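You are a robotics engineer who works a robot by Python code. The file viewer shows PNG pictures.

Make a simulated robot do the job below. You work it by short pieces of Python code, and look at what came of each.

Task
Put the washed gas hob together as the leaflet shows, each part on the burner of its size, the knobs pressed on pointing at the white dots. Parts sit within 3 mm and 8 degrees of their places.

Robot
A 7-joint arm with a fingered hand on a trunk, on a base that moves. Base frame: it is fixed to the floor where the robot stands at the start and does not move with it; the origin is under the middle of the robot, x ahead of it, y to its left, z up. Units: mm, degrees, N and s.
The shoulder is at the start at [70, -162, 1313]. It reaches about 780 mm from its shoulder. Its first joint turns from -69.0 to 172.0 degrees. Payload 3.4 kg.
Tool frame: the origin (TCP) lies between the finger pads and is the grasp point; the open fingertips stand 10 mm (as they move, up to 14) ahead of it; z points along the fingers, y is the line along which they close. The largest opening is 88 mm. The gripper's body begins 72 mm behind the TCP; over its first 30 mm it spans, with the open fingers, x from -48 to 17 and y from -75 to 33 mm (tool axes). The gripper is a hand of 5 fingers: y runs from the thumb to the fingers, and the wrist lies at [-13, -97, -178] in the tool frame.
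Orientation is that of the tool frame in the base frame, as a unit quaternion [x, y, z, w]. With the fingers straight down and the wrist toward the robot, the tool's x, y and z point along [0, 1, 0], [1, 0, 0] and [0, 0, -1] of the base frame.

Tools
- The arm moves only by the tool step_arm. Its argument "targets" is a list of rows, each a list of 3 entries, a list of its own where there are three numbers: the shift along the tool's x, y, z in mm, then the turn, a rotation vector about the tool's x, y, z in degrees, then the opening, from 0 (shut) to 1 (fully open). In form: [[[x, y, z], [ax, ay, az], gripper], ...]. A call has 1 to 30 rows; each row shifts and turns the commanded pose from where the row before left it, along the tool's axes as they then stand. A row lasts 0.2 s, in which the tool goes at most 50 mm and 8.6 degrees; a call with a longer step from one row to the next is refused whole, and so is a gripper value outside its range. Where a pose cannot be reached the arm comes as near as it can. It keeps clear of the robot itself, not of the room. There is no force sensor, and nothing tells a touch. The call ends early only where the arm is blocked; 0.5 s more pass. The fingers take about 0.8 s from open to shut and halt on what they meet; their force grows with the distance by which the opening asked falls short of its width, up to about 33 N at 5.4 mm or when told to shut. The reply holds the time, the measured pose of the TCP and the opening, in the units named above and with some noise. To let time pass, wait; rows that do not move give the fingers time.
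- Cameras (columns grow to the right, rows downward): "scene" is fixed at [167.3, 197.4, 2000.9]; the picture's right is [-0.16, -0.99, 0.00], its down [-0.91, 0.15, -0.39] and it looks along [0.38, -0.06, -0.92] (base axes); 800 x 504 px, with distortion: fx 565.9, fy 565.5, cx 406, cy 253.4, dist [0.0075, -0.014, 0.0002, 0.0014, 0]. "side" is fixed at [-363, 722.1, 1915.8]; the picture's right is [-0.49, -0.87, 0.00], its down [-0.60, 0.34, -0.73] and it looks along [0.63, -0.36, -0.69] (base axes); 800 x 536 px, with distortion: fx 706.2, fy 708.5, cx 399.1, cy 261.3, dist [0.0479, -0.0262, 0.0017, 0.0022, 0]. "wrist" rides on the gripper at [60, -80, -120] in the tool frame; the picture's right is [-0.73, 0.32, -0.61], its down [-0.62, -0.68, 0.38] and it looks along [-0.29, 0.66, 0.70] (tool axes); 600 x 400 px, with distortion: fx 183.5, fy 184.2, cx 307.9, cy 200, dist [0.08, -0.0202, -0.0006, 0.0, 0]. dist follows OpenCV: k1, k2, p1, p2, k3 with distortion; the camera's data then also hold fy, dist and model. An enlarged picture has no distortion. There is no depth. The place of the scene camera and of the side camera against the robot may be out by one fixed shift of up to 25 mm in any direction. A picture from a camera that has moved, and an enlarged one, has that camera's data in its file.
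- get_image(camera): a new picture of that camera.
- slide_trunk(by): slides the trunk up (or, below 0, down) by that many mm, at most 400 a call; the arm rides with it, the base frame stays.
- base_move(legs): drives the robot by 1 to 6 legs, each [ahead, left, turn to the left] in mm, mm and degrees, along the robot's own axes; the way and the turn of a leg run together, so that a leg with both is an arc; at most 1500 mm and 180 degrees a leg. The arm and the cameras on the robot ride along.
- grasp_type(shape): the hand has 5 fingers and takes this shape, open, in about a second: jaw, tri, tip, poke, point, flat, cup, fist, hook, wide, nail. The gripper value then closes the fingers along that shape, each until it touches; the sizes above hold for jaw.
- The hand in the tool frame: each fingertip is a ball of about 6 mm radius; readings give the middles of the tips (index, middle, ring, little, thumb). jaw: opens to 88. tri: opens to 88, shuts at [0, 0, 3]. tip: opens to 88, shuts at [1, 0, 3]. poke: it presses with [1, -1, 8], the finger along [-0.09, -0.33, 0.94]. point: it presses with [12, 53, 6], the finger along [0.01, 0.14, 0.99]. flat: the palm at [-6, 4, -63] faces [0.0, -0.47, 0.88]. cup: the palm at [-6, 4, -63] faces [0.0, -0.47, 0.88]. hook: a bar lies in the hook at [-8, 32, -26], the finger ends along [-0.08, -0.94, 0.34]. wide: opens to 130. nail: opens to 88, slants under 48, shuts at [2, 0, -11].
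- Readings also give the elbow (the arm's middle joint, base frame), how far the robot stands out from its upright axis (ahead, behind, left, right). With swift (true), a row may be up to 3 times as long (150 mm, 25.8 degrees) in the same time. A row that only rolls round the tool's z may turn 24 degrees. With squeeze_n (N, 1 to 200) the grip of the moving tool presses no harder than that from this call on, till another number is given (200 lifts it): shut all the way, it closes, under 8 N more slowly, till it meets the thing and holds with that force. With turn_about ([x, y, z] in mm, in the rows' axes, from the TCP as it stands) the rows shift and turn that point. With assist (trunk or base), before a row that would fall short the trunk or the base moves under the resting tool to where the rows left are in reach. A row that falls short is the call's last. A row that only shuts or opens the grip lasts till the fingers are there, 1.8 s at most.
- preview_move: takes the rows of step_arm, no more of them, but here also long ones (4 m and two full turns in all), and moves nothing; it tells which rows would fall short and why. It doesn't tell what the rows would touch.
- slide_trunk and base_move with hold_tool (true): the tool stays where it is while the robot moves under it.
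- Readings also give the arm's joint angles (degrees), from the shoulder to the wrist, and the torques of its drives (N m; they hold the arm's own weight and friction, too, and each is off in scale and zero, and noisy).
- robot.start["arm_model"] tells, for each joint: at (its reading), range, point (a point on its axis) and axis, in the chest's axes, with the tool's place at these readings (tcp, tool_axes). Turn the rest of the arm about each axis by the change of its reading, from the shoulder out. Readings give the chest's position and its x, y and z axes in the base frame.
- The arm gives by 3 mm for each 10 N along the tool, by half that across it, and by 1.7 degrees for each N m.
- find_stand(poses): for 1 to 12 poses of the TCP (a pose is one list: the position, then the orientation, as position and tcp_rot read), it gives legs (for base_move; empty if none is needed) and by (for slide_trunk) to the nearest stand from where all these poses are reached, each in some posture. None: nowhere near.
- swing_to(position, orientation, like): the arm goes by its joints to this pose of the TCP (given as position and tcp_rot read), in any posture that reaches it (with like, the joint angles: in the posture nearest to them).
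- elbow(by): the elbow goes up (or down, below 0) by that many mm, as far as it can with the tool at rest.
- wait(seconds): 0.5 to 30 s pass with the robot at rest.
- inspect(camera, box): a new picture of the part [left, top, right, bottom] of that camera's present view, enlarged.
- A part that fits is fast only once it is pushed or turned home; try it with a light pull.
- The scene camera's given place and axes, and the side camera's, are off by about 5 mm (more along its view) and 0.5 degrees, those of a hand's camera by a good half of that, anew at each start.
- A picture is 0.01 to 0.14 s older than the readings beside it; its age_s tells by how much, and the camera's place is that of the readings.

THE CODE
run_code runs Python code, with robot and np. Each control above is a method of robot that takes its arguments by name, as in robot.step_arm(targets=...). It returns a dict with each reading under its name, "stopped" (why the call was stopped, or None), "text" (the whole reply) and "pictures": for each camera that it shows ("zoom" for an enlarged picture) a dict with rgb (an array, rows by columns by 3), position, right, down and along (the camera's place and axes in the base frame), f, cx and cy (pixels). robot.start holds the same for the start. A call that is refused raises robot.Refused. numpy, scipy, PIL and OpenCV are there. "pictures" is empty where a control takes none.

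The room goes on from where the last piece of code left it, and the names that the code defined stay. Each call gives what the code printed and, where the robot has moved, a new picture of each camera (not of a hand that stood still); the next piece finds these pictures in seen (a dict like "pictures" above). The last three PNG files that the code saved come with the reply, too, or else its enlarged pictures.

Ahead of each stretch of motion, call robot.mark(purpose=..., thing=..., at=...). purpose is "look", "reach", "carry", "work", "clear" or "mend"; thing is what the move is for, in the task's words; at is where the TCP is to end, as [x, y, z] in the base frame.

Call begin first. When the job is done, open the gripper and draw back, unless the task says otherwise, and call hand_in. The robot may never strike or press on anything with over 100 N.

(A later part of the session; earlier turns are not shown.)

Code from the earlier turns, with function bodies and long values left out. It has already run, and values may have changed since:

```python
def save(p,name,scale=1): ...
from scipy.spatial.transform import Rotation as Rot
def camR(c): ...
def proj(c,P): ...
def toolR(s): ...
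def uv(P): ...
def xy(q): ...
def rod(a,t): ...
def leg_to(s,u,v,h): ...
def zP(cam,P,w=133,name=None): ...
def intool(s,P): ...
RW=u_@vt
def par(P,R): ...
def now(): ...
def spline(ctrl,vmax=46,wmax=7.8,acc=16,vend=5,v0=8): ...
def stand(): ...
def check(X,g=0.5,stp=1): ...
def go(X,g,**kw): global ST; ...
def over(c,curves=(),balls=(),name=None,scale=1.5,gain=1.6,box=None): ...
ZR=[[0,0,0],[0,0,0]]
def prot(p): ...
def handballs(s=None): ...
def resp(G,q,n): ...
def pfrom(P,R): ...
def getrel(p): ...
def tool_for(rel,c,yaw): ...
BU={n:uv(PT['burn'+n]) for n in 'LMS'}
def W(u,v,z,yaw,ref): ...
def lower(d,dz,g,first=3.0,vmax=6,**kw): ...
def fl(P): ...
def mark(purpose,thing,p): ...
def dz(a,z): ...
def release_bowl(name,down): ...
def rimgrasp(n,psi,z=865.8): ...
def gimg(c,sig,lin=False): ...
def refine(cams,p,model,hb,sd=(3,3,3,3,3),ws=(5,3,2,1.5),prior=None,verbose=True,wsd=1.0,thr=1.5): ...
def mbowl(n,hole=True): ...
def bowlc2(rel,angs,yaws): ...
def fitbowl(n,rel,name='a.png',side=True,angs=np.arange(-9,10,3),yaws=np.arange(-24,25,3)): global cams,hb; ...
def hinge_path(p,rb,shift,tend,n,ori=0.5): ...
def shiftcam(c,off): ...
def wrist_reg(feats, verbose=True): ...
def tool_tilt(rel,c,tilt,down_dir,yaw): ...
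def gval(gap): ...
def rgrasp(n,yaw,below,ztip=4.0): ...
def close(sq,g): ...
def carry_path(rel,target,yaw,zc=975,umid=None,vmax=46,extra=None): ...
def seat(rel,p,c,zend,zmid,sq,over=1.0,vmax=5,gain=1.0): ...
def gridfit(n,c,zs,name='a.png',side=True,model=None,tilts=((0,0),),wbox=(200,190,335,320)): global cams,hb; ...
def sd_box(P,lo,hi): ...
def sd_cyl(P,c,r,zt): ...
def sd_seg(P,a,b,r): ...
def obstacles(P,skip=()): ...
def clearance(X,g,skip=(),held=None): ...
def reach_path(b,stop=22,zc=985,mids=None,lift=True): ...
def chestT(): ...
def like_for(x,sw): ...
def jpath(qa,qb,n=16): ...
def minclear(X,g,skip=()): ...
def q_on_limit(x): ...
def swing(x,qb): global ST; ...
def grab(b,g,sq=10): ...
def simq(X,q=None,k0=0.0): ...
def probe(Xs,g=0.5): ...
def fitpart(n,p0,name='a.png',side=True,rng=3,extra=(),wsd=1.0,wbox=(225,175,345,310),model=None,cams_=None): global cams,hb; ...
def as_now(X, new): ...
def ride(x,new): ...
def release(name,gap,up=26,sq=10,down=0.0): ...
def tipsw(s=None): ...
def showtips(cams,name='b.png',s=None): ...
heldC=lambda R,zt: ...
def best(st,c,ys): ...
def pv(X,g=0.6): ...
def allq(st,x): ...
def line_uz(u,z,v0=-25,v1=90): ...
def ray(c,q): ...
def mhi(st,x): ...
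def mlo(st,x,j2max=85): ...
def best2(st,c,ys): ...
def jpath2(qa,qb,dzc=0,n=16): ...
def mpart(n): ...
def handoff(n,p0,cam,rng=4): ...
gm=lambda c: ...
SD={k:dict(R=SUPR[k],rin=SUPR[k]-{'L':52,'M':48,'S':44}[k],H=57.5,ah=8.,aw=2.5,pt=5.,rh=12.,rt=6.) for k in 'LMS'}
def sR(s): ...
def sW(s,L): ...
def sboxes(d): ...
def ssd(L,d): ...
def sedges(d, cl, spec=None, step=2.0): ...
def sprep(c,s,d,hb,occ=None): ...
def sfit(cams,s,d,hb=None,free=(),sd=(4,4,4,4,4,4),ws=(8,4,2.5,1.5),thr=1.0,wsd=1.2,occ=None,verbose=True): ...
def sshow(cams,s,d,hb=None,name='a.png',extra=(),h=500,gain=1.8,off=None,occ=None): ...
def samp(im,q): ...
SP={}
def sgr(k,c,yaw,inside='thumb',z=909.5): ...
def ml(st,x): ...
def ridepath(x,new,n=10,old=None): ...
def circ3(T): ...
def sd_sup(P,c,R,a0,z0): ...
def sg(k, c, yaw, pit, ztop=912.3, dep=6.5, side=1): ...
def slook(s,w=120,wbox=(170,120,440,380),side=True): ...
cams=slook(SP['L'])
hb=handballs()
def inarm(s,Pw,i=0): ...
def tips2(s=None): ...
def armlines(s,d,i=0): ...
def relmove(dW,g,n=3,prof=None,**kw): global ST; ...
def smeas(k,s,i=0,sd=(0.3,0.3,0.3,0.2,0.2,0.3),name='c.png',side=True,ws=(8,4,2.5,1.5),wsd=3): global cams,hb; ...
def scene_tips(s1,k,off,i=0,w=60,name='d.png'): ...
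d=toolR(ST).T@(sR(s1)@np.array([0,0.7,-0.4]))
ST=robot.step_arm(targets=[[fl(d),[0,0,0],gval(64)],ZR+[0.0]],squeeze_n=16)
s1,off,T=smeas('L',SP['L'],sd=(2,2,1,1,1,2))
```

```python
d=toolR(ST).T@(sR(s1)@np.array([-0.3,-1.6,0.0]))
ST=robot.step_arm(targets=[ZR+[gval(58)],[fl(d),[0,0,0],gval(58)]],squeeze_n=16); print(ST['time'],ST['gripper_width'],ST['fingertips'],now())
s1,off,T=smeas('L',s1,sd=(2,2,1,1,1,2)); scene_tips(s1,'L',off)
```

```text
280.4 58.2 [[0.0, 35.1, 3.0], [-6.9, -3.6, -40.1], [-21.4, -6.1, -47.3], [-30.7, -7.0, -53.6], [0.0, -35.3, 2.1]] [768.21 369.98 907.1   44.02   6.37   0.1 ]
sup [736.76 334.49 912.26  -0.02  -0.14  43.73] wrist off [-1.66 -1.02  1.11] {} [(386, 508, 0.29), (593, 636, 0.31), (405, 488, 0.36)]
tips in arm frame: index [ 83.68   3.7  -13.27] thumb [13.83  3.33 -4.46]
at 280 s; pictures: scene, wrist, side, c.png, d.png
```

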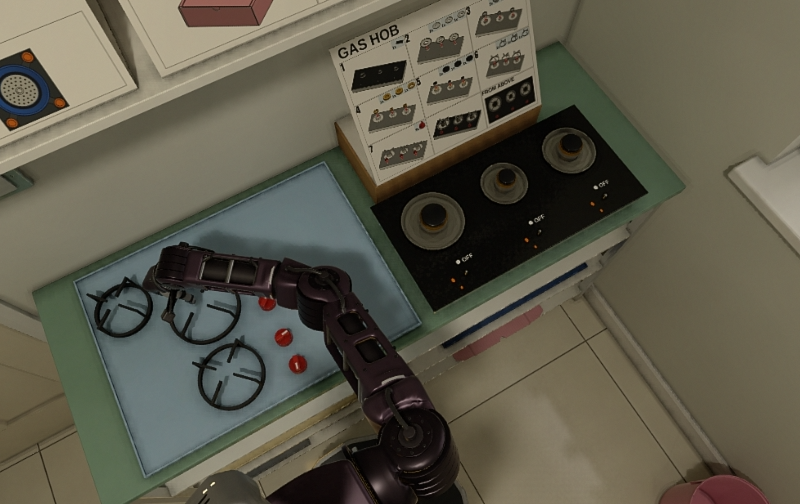

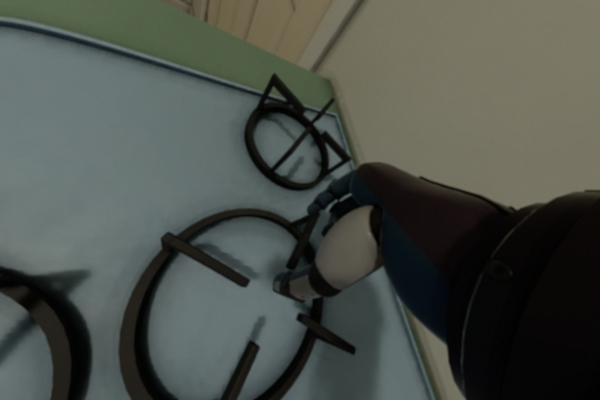

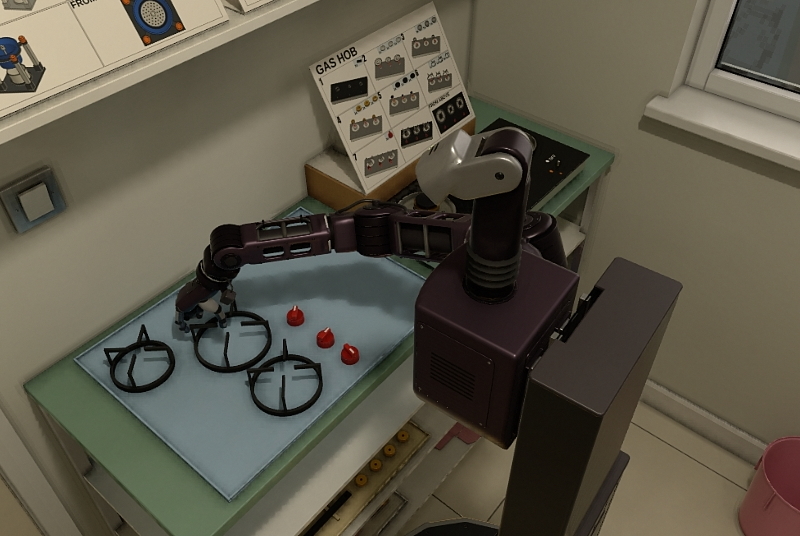

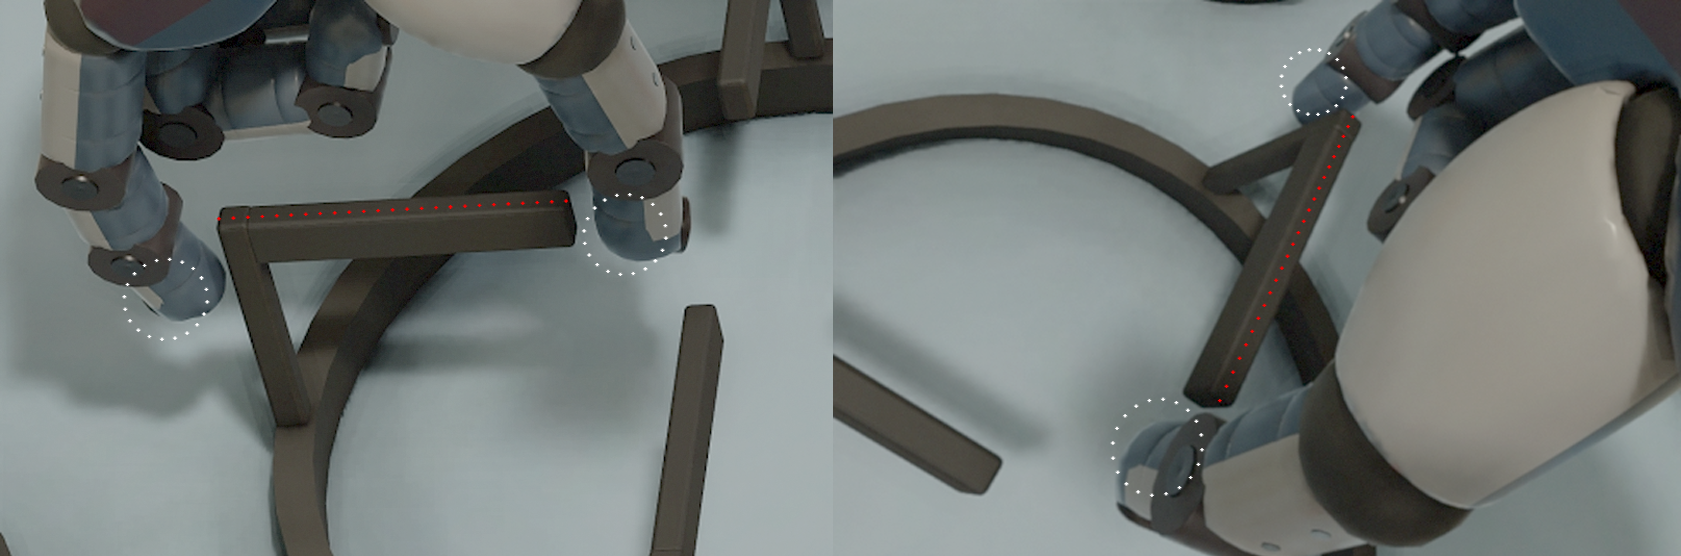

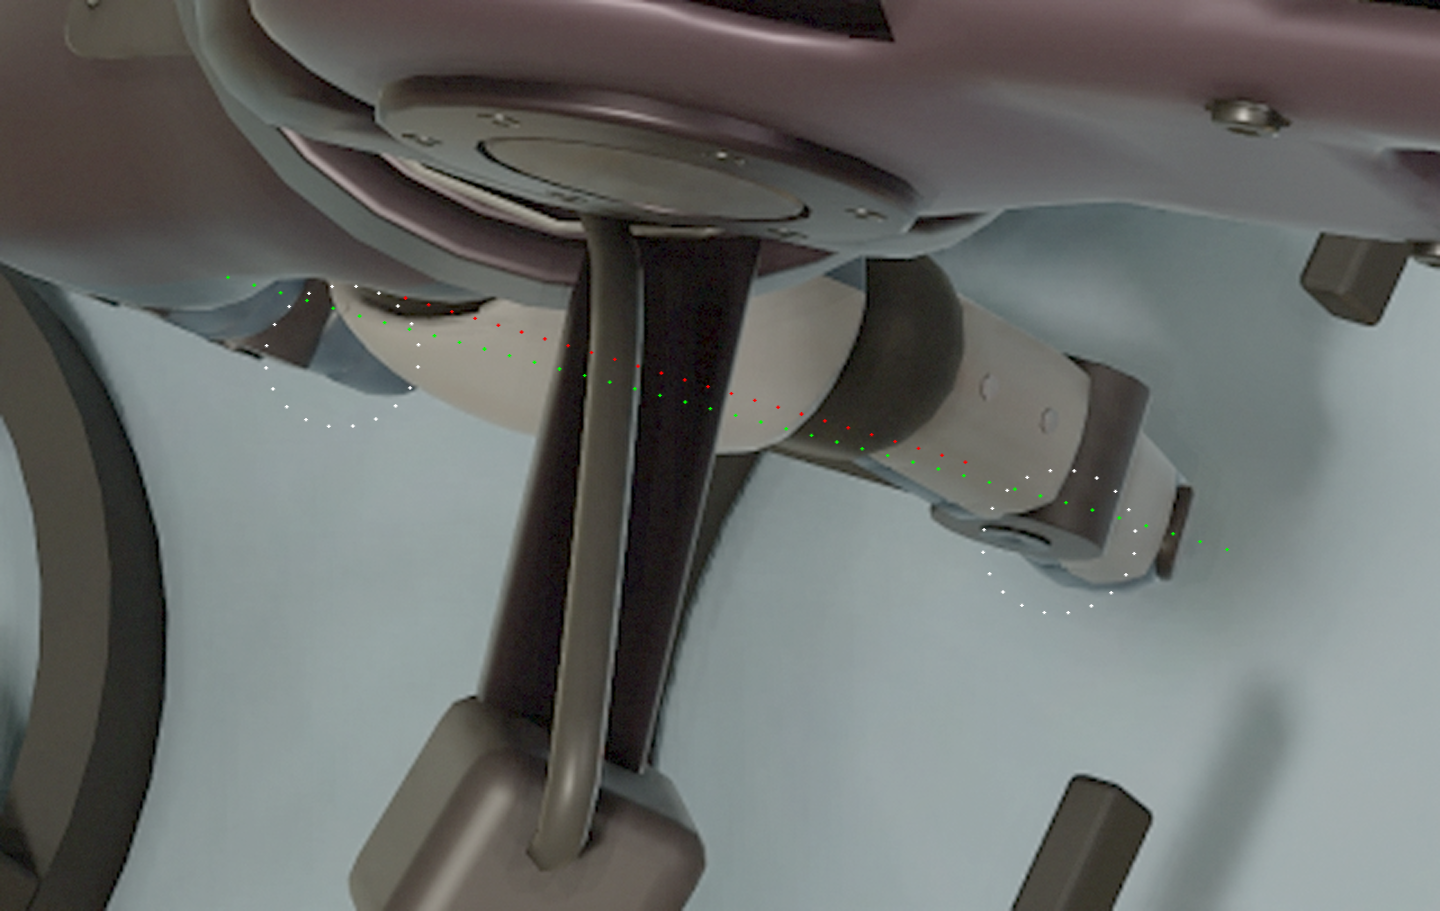

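```python
c0=robot.start['pictures']['wrist']; R0_=toolR(robot.start); print((np.array(c0['position'])-robot.start['position'])@R0_, [np.round(np.array(c0[k])@R0_,4) for k in ('right','down','along')])
ST=robot.step_arm(targets=[ZR+[0.0]],squeeze_n=16); print(ST['time'],ST['gripper_width'],ST['fingertips'],now())
s1,off,T=smeas('L',s1,sd=(2,2,1,1,1,2)); scene_tips(s1,'L',off)
```

```text
[  60.74  -81.2  -119.83] [array([-0.72,  0.32, -0.61]), array([-0.62, -0.68,  0.38]), array([-0.29,  0.66,  0.7 ])]
281.3 47.3 [[0.1, 29.1, 3.0], [-6.5, -2.6, -41.7], [-21.4, -6.1, -48.7], [-30.5, -7.3, -54.1], [-0.1, -30.4, 3.6]] [768.37 370.13 907.    43.9    6.32  -0.13]
sup [736.3  334.04 912.27  -0.02  -0.15  43.73] wrist off [-1.8  -0.89  1.2 ] {} [(380, 509, 0.29), (577, 619, 0.3), (403, 473, 0.42)]
tips in arm frame: index [ 78.61   3.52 -12.77] thumb [19.42  3.13 -6.73]
at 281 s; pictures: scene, wrist, side, c.png, d.png
```

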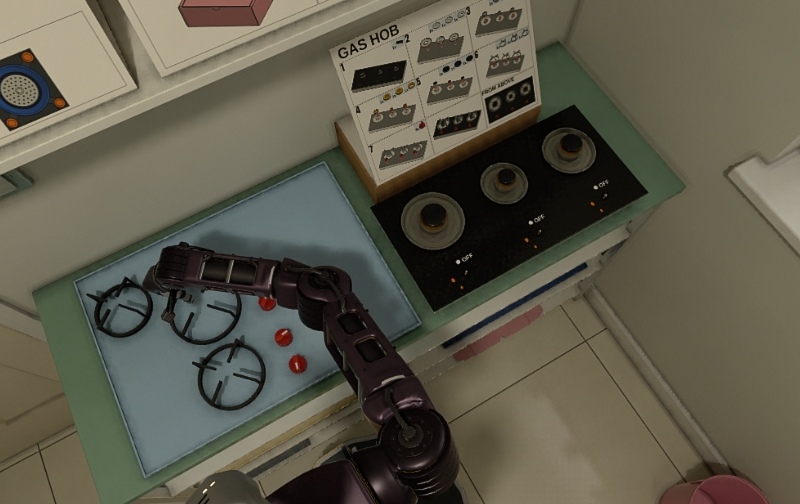

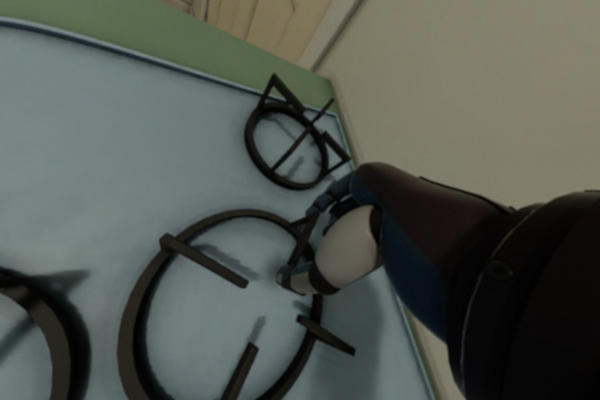

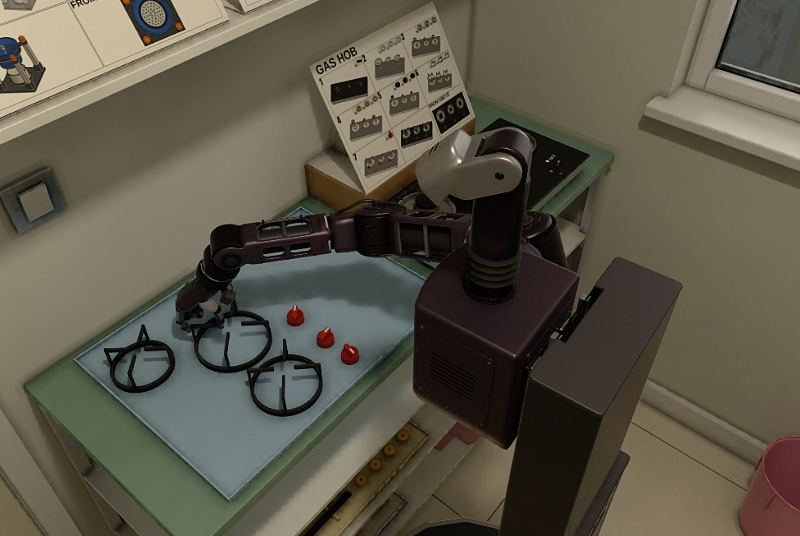

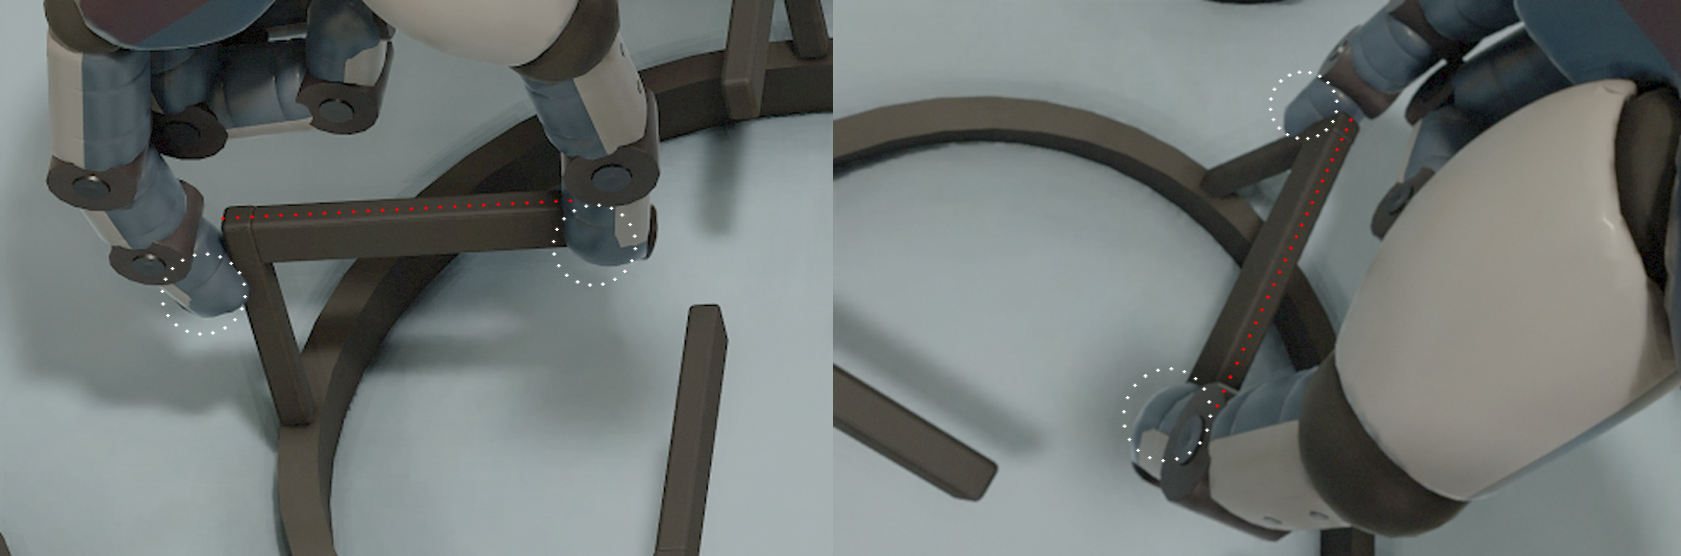

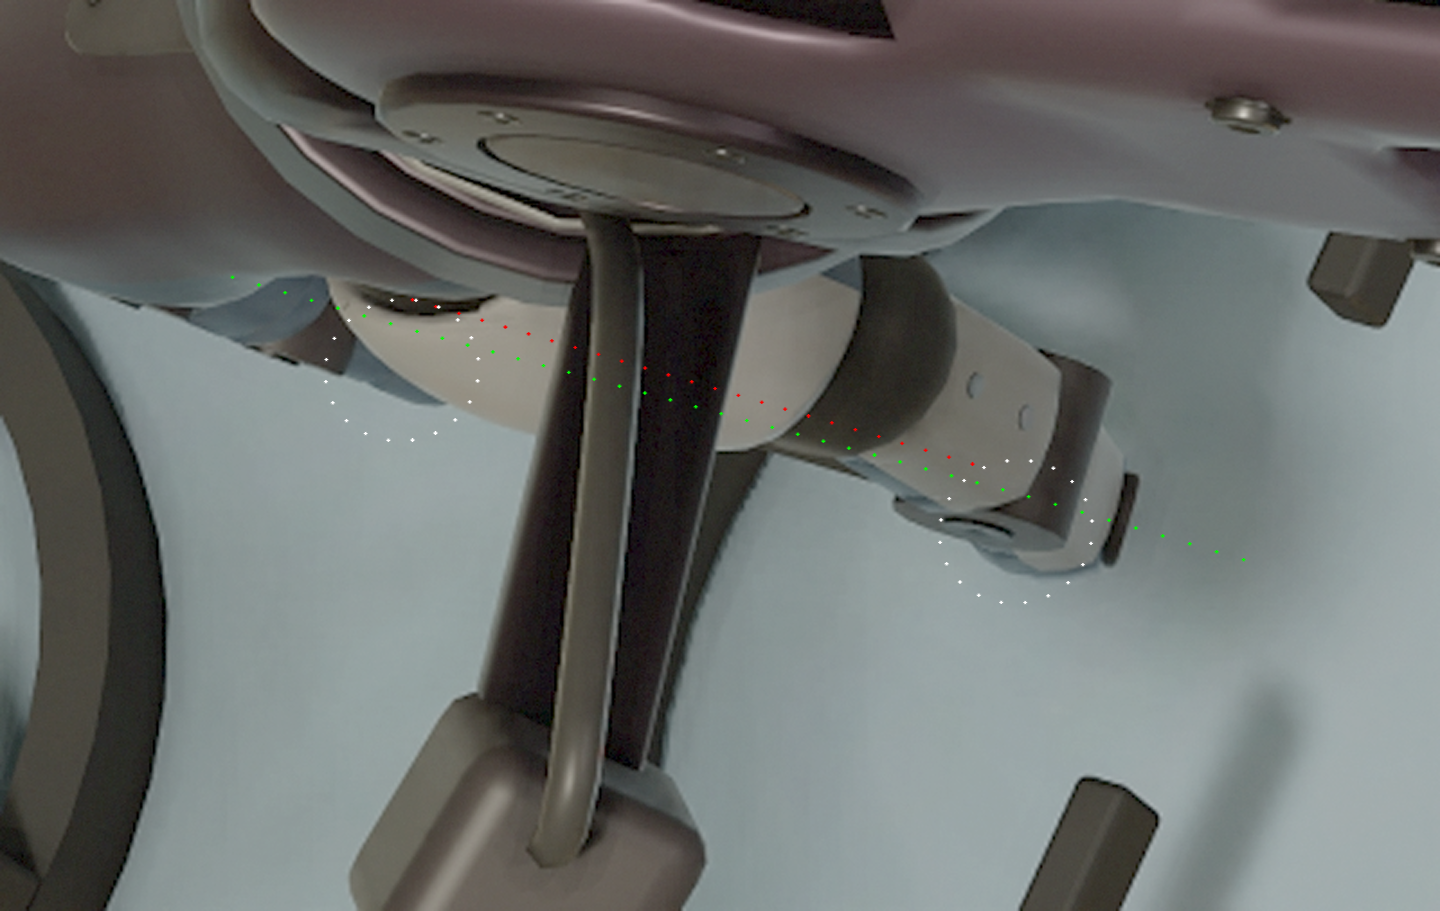

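```python
def camtool(c,off):
    Rt=camR(c).T@RW; return np.array(c['position'])-xy(off),Rt
Pc_,Rt=camtool(cams[-1],off); print('Rt err',Rot.from_matrix(Rt.T@toolR(ST)).as_rotvec(degrees=True))
tt=np.array(ST['fingertips'])[[0,4]]; true=sW(s1,np.array([[77.6,0.2,-13.3],[18.3,-0.3,-6.5]]))
MOUNT=(Pc_-(true.mean(0)-Rt@tt.mean(0)))@Rt; print(MOUNT)
def tipscam(c,off):
    Pc_,Rt=camtool(c,off); return Pc_-Rt@MOUNT+np.array(ST['fingertips'])[[0,4]]@Rt.T
def srel(s): return (intool(ST,xy(s[:3])),toolR(ST).T@sR(s))
def spred(rel,s=None):
    s=s or ST; R=toolR(s); M=R@rel[1]; p=pfrom(np.array(s['position'])+R@rel[0],M); e=prot(p).T@M[:,0]; return np.r_[p,np.degrees(np.arctan2(e[1],e[0]))]
def sheld(k,s,i=0,side=True,name='c.png',ws=(14,7,3.5,2,1.5),sd=(4,4,4,4,4,3),extra=(),w=125):
    global cams,hb
    cams=slook(s,side=side,w=w); hb=handballs(); s1,_=sfit(cams,s,SD[k],hb,sd=sd,wsd=2,ws=ws,thr=0.8); off=sfit.off
    T=inarm(s1,tipscam(cams[-1],off),i); print('tips in arm frame: index',T[0],'thumb',T[1],'ring centre',uv(sW(s1,[0,0,-56.7])[0]))
    ims=[over(c if j<len(cams)-1 else shiftcam(c,off),[sW(s1,sprep(c if j<len(cams)-1 else shiftcam(c,off),s1,SD[k],hb)[0][::3])]+list(extra),scale=440/c['rgb'].shape[0],gain=2.0)[:438] for j,c in enumerate(cams)]
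    save(np.hstack(ims),name); return s1
rel=srel(s1); a=now(); bL=sg('L',BU['L'],44.8,6,964.9)
mark('carry','large pan support',bL)
go(np.array([a,dz(a,2),dz(a,6),dz(a,10),dz(a,12)]),0,squeeze_n=16)
s2=sheld('L',spred(rel))
```

```text
Rt err [ 0.15 -0.22 -0.12]
[  60.24  -76.55 -119.89]
t 282.7 at [768.3  369.09 918.9   43.9    6.2   -0.11] err [-0.07 -1.04 -0.1   0.   -0.11  0.03] w 44.7 q [67.9, 7.4, -71.5, 61.1, 57.7, -61.8, 11.0]
tips [[0.9, 29.7, 2.6], [-6.9, -2.6, -49.0], [-0.1, -30.4, 3.6]]
sup [736.95 332.71 923.13   0.92  -0.37  44.59] wrist off [-1.78 -0.25  0.68] {} [(409, 517, 0.31), (577, 621, 0.33), (420, 477, 0.37)]
tips in arm frame: index [ 78.38  -0.15 -12.29] thumb [18.58 -0.21 -6.08] ring centre [737.32 333.62 866.44]
at 283 s; pictures: scene, wrist, side
```

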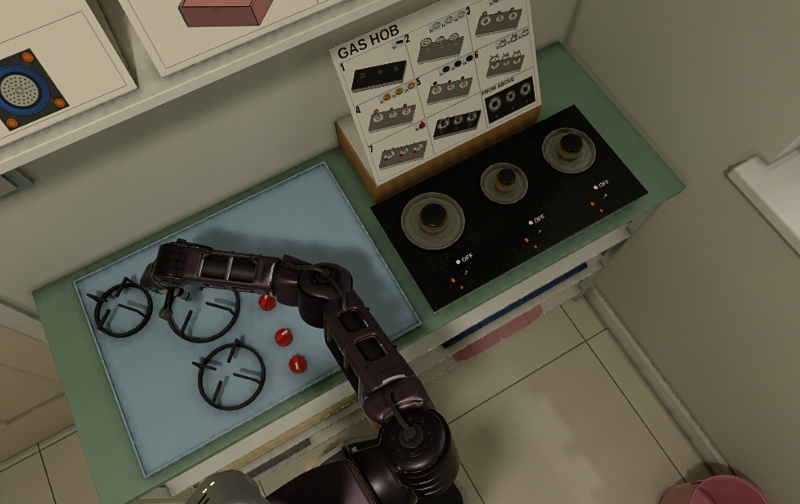

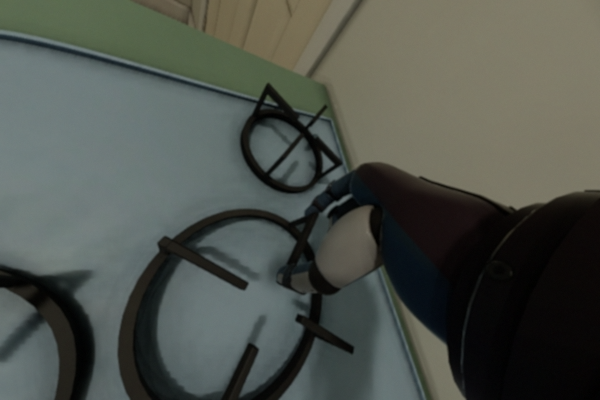

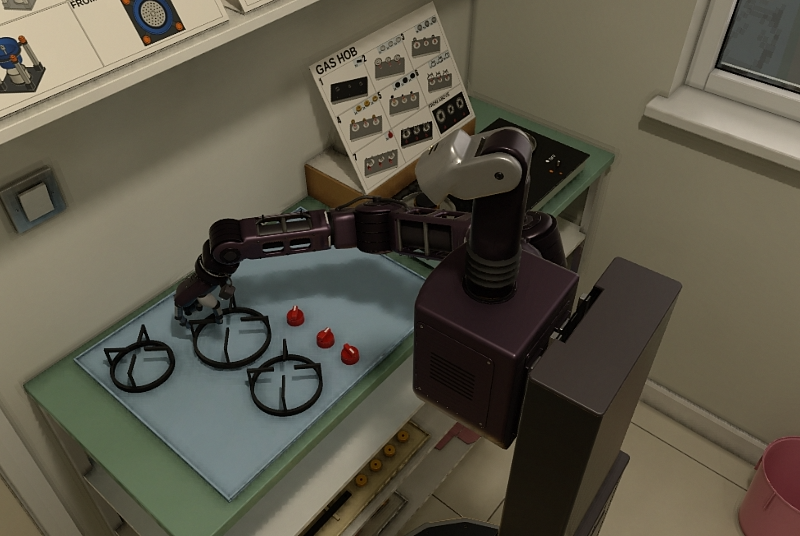

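```python
def sheld(k,s,i=0,side=True,name='c.png',ws=(14,7,3.5,2,1.5),sd=(4,4,4,4,4,3),extra=(),w=125):
    global cams,hb
    cams=slook(s,side=side,w=w); hb=handballs(); s1,_=sfit(cams,s,SD[k],hb,sd=sd,wsd=2,ws=ws,thr=0.8); off=sfit.off
    T=inarm(s1,tipscam(cams[-1],off),i); print('tips in arm frame: index',T[0],'thumb',T[1],'ring centre',uv(sW(s1,[0,0,-56.7])[0]))
    ims=[over(c if j<len(cams)-1 else shiftcam(c,off),[sW(s1,sprep(c if j<len(cams)-1 else shiftcam(c,off),s1,SD[k],hb)[0][::3])]+list(extra),scale=420/c['rgb'].shape[0],gain=2.0)[:418] for j,c in enumerate(cams)]
    save(np.hstack(ims)[:,:1990],name); return s1
def sheldballs(k,rel):
    d=SD[k]; L=[[ (d['R']-3)*np.cos(t),(d['R']-3)*np.sin(t),-51] for t in np.linspace(0,2*np.pi,24,endpoint=False)]+[[(d['R']-3)*np.cos(t),(d['R']-3)*np.sin(t),-4] for t in np.arange(4)*np.pi/2]
    P=rel[0]+np.array(L)@rel[1].T; return np.c_[P,np.full(len(P),6.0)]
rel=srel(s2); a=now(); newL=(150,80,0,stand()[3])
endp=np.r_[680,-95,1022,44,6,0]; pre=ridepath(endp,stand(),old=newL)[-1]; print(pre)
X=spline([a,dz(a,40),np.r_[a[0]-6,a[1]-16,1005,a[3:]],np.r_[(a[:2]+pre[:2])/2,1022,(a[3:]+pre[3:])/2],pre],vmax=40,acc=9,v0=6,vend=6)
HB=sheldballs('L',rel); check(X,0); clearance(X,gval(46),skip=('supL',),held=HB); clearance(ridepath(pre,newL),gval(46),skip=('supL',),held=HB)
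```

```text
[ 716.14  122.08 1022.     47.96    6.      0.  ]
rows 12 margins [31, 30, 28, 25, 23, 22, 22, 22, 22, 22, 22, 22, 22]
every row is in reach
clear [((15, 0.0), 'supM')]
clear [((17, 9.5), 'stackL')]
at 283 s; pictures: scene, wrist, side
```

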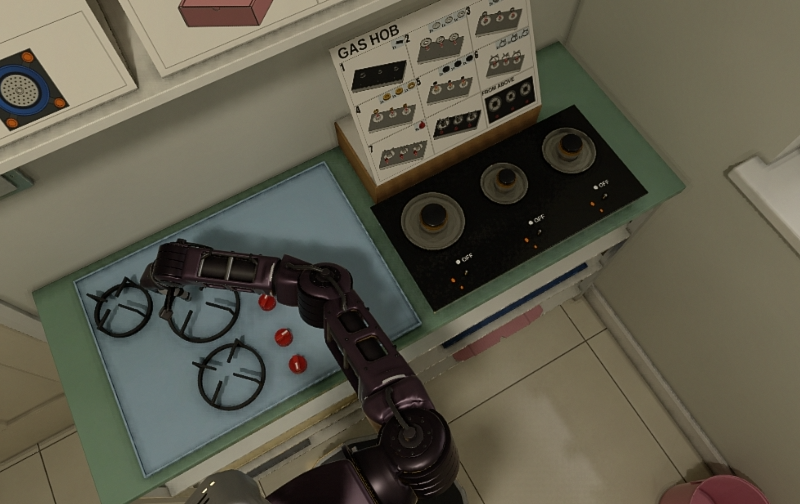

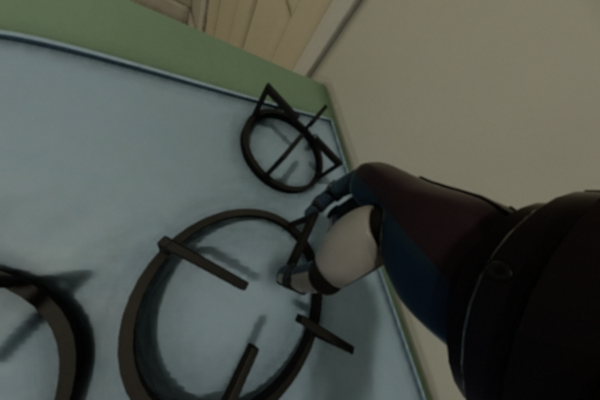

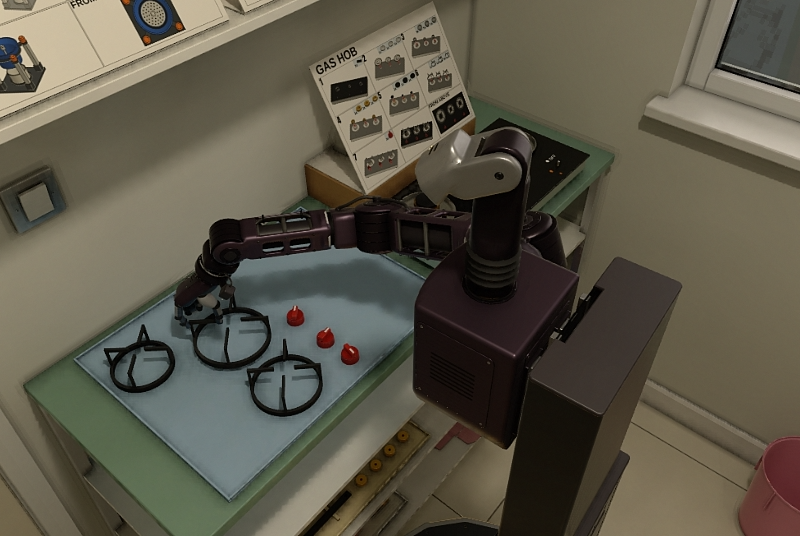

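```python
go(X,0,squeeze_n=16)
s3=sheld('L',spred(rel))
```

```text
t 285.6 at [ 716.91  120.87 1020.6    47.55    6.07   -0.  ] err [ 0.77 -1.21 -1.4  -0.4   0.07 -0.  ] w 44.6 q [74.7, 52.7, -69.4, 97.4, 82.4, -68.5, -1.3]
tips [[0.9, 29.7, 2.6], [-6.9, -2.6, -49.0], [0.9, -30.9, 3.7]]
sup [ 684.35   83.37 1024.71    1.44   -0.17   47.09] wrist off [-1.51 -0.69  1.06] {} [(476, 497, 0.32), (643, 694, 0.34), (451, 491, 0.56)]
tips in arm frame: index [ 78.34   0.18 -12.  ] thumb [18.06 -0.02 -5.67] ring centre [684.52  84.79 968.03]
at 286 s; pictures: scene, wrist, side, c.png
```

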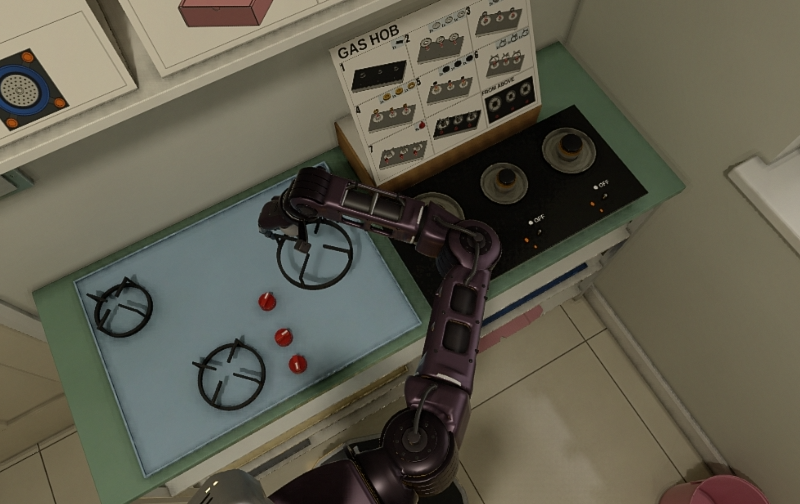

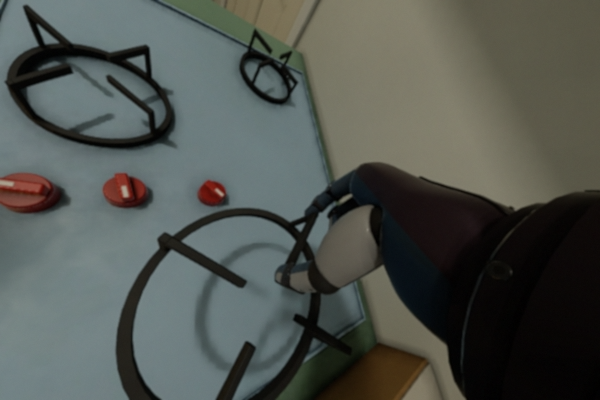

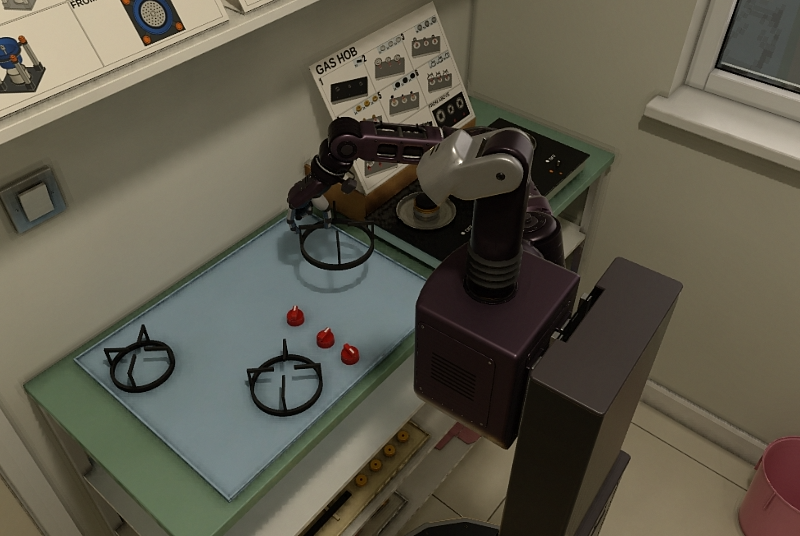

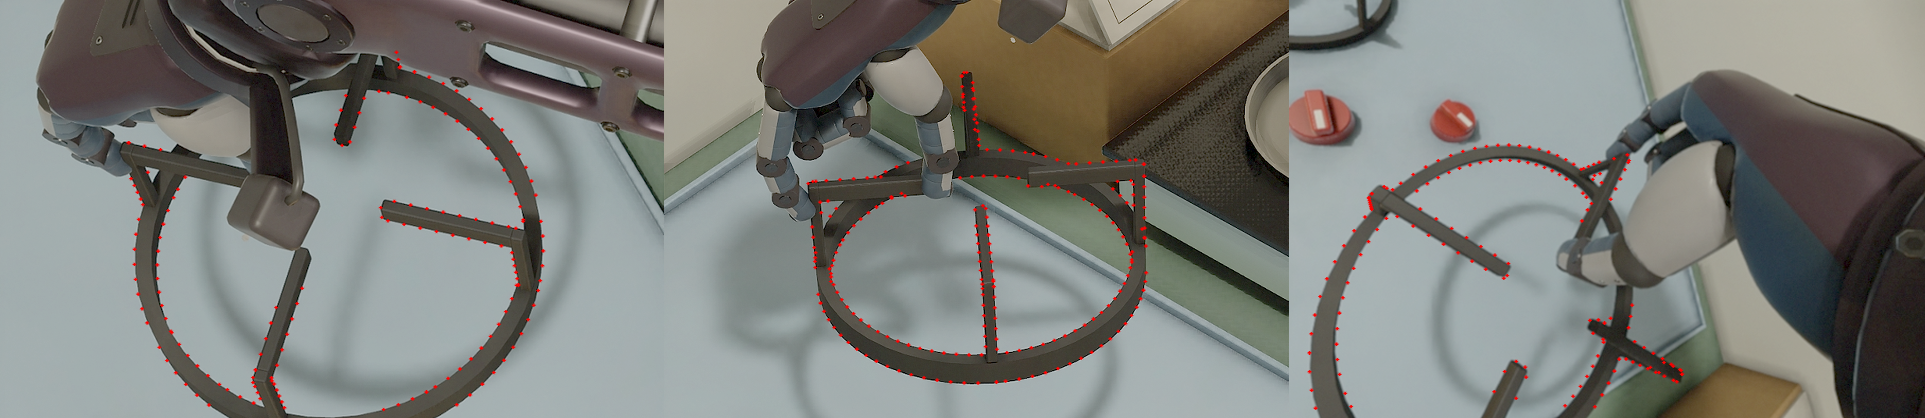

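```python
def stool(rel,c,ztop,ang,lev=1.0):
    cur=spred(rel); s=np.r_[c[0],c[1],ztop,cur[3:5]*(1-lev),ang]; ring=sR(s)@np.array([0,0,-56.7]); P=xy(s[:3])-np.r_[ring[:2],0]
    R=sR(s)@rel[1].T; return par(P-R@rel[0],R)
rel=srel(s3)
ST=robot.base_move(legs=[leg_to(ST,*newL[:3])]); print(ST['stopped'],ST['time'],now(),stand(),ST['gripper_width'])
cL=np.array([652.5,-166.3]); a=now(); bb=stool(rel,cL,984,44.8); print(bb)
X=spline([a,np.r_[a[:2]*0.3+bb[:2]*0.7,a[2],(a[3:]+bb[3:])/2],np.r_[bb[:2],a[2]-12,bb[3:]],bb],vmax=24,acc=6,v0=5,vend=4)
check(X,0); clearance(X,gval(46),skip=('supL',),held=sheldballs('L',rel))
go(X,0,squeeze_n=16)
s4=sheld('L',spred(rel))
```

```text
None 287.6 [ 684.16 -104.55 1020.9    43.79    5.76   -0.01] (np.float64(154.01533094090993), np.float64(73.85423369829246), np.float64(-0.18823532549804156), np.float64(1215.4)) 44.6
[ 686.51 -130.25  978.85   45.17    7.24   -0.85]
rows 6 margins [22, 22, 22, 22, 23, 24, 24]
every row is in reach
clear [((9, 6.0), 'stackL'), ((19, 6.0), 'hob')]
t 289.2 at [ 688.07 -130.18  979.1    44.98    7.5    -1.15] err [ 1.56  0.07  0.25 -0.19  0.25 -0.3 ] w 44.6 q [70.0, 54.0, -70.0, 93.5, 82.0, -64.9, -9.3]
tips [[0.9, 29.7, 2.6], [-6.9, -2.6, -49.0], [0.9, -30.9, 3.7]]
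sup [ 652.61 -165.52  984.85   -0.62    0.49   44.12] wrist off [  4.09  -0.67 -16.19] {} [(355, 549, 0.59), (405, 662, 0.55), (348, 499, 0.53)]
tips in arm frame: index [76.39  4.26  5.86] thumb [16.06  3.36 11.58] ring centre [ 652.13 -166.13  928.16]
at 289 s; pictures: scene, wrist, side, c.png
```

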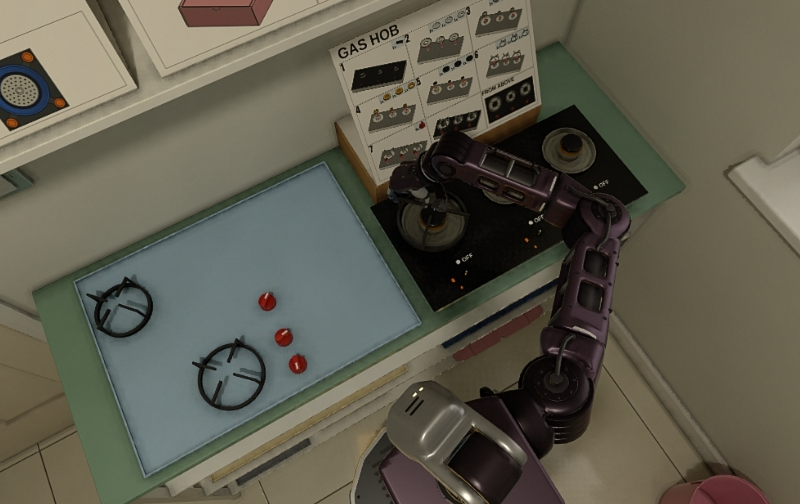

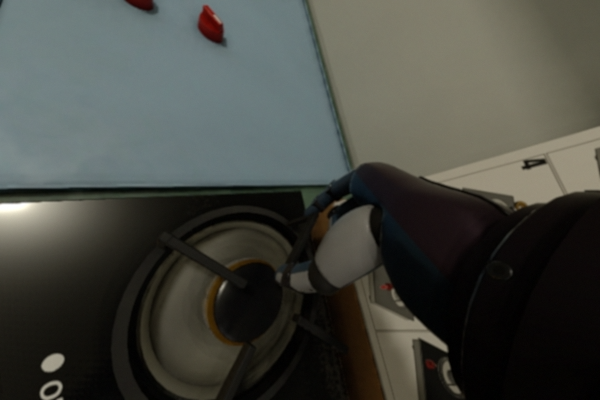

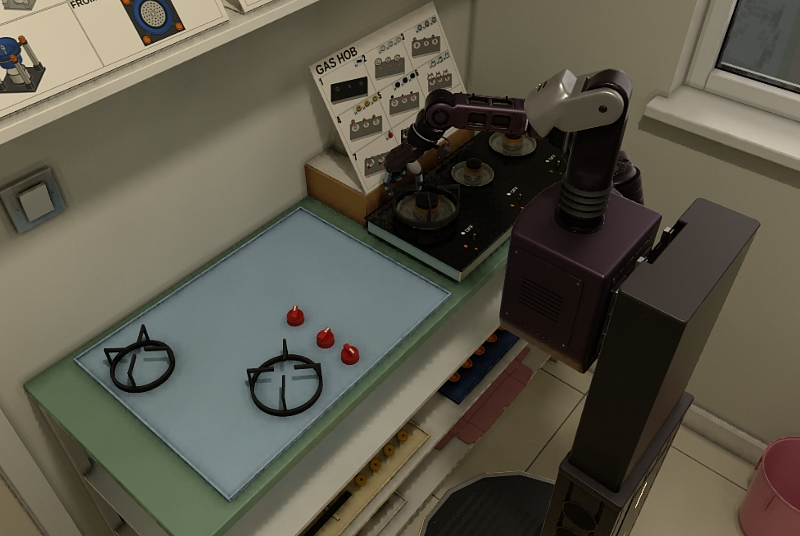

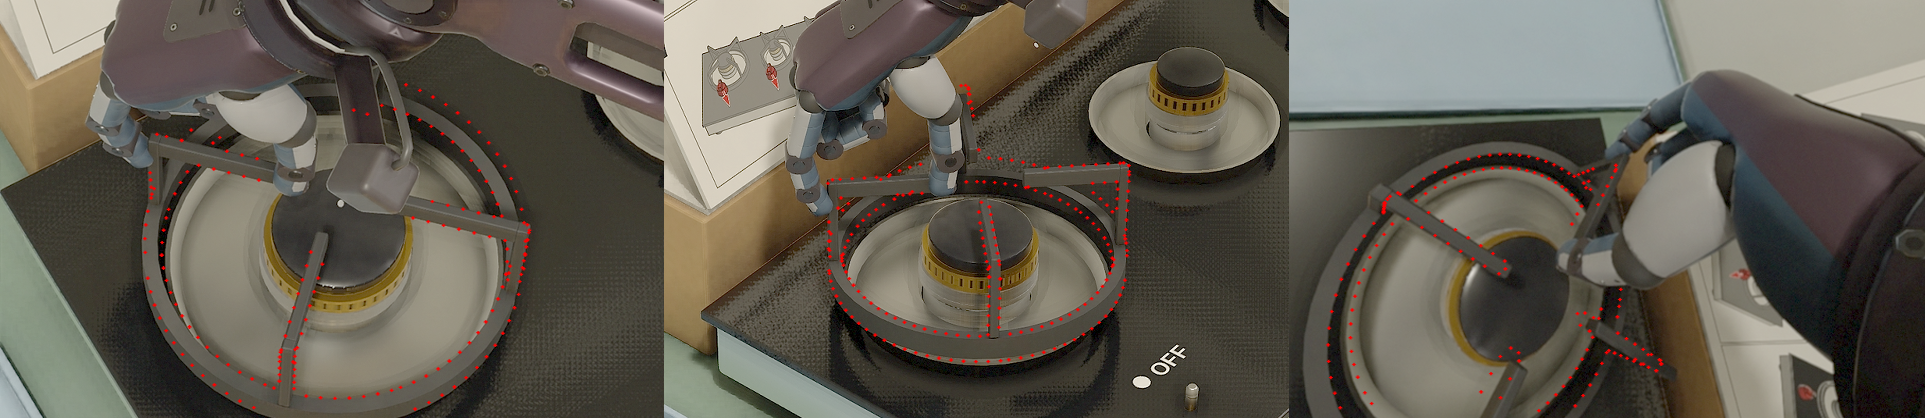

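```python
pp=spred(rel); print(pp)
def sre(k,s,i=0,ws=(5,3,2,1.5),name='c.png',use=None,wsd=1.0,sd=(2,2,2,2,2,2),h=640):
    cc=cams if use is None else [cams[j] for j in use]
    s1,_=sfit(cc,s,SD[k],hb,sd=sd,wsd=wsd,ws=ws,thr=0.6); off=sfit.off
    T=inarm(s1,tipscam(cams[-1],off),i); print('tips: index',T[0],'thumb',T[1],'ring centre',uv(sW(s1,[0,0,-56.7])[0]))
    ims=[over(c,[sW(s1,sprep(c,s1,SD[k],hb)[0][::3])],scale=h/c['rgb'].shape[0],gain=2.0)[:h-2] for c in cams[:2]]
    save(np.hstack(ims)[:,:1990],name); return s1
s4a=sre('L',pp,use=[0,1]); s4=sre('L',s4a,ws=(4,2.5,1.5))
```

```text
[ 653.96 -166.1   984.48   -0.39   -0.03   44.65]
sup [ 652.49 -165.4   985.     -0.75    0.02   44.24] wrist off [0. 0. 0.] {} [(353, 549, 0.52), (419, 662, 0.54)]
tips: index [ 79.05   0.7  -10.8 ] thumb [18.74 -0.11 -4.81] ring centre [ 652.47 -166.13  928.31]
sup [ 652.51 -165.4   985.01   -0.7     0.17   44.23] wrist off [-0.33  0.99  2.43] {} [(354, 547, 0.59), (412, 661, 0.53), (256, 483, 0.5)]
tips: index [ 78.63  -0.22 -13.13] thumb [18.31 -1.02 -7.23] ring centre [ 652.34 -166.1   928.31]
at 289 s; pictures: c.png
```

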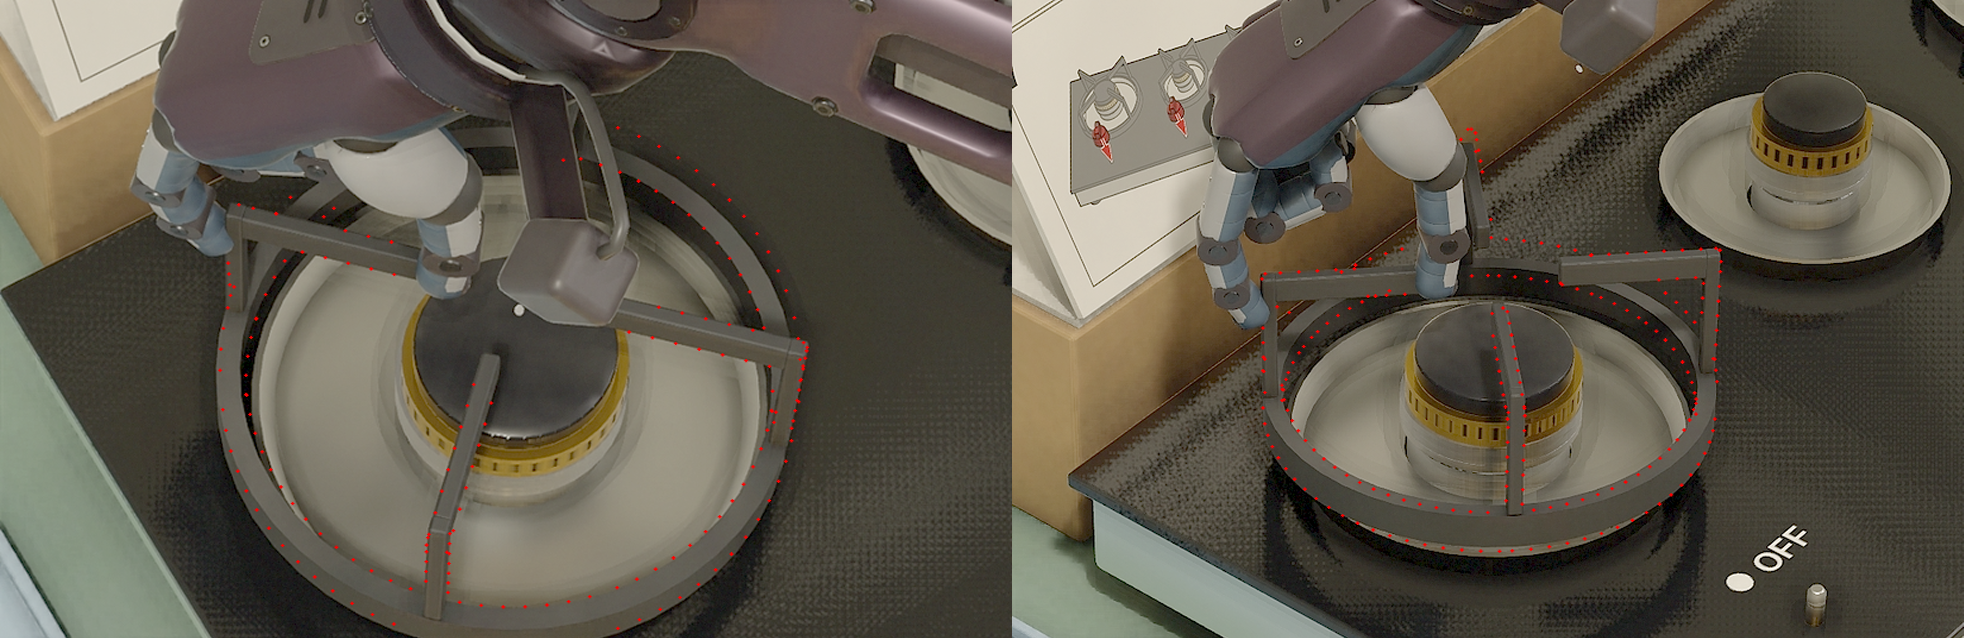

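```python
def sfromR(P,M):
    p=pfrom(P,M); e=prot(p).T@M[:,0]; return np.r_[p,np.degrees(np.arctan2(e[1],e[0]))]
def sroll(s,ang):
    T=tips2(); ax=T[0]-T[1]; ax/=np.linalg.norm(ax); Q=rod(ax,np.radians(ang)); return sfromR(T[1]+Q@(xy(s[:3])-T[1]),Q@sR(s))
def scoarse(k,s,cc,rolls=np.arange(-10,10.1,1.0),rng=2.4):
    Gs=[gimg(c,1.2,True) for c in cc]; PP=[sprep(c,s,SD[k],hb) for c in cc]; t=np.arange(-rng,rng+0.01,0.8); D=np.array([(a,b,c) for a in t for b in t for c in t]); out=[]
    for r in rolls:
        s_=sroll(s,r); sc=np.zeros(len(D))
        for c,G,(P,n,_,_) in zip(cc,Gs,PP):
            P=P[::2]; n=n[::2]; q=proj(c,sW(s_,P)); Jm=np.stack([proj(c,xy(s[:3]+e))[0]-proj(c,xy(s[:3]))[0] for e in np.eye(3)]); Q=q[None]+(D@Jm)[:,None]
            sc+=np.minimum(resp(G,Q,np.broadcast_to(n[None],Q.shape)),2.5).mean(1)
        out.append((sc.max(),r,s_+np.r_[D[sc.argmax()],0,0,0]))
    print([(float(o[1]),round(float(o[0]),2)) for o in out]); return max(out,key=lambda o:o[0])[2]
s5=scoarse('L',pp,cams[:2]); print(s5); s5=sre('L',s5,use=[0,1],ws=(3,2,1.5))
```

```text
[(-10.0, 3.8), (-9.0, 3.77), (-8.0, 3.83), (-7.0, 3.81), (-6.0, 3.83), (-5.0, 3.78), (-4.0, 3.88), (-3.0, 3.92), (-2.0, 3.95), (-1.0, 4.1), (0.0, 4.1), (1.0, 4.18), (2.0, 4.33), (3.0, 4.52), (4.0, 4.71), (5.0, 4.52), (6.0, 4.48), (7.0, 4.23), (8.0, 4.02), (9.0, 3.87), (10.0, 3.74)]
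[ 653.29 -166.26  984.32    2.43    2.77   44.21]
sup [ 653.14 -165.81  984.61    2.51    2.88   44.42] wrist off [0. 0. 0.] {} [(465, 538, 0.32), (572, 664, 0.48)]
tips: index [ 78.83   0.38 -10.78] thumb [18.54  0.24 -4.53] ring centre [ 650.29 -163.33  928.04]
at 289 s; pictures: c.png
```

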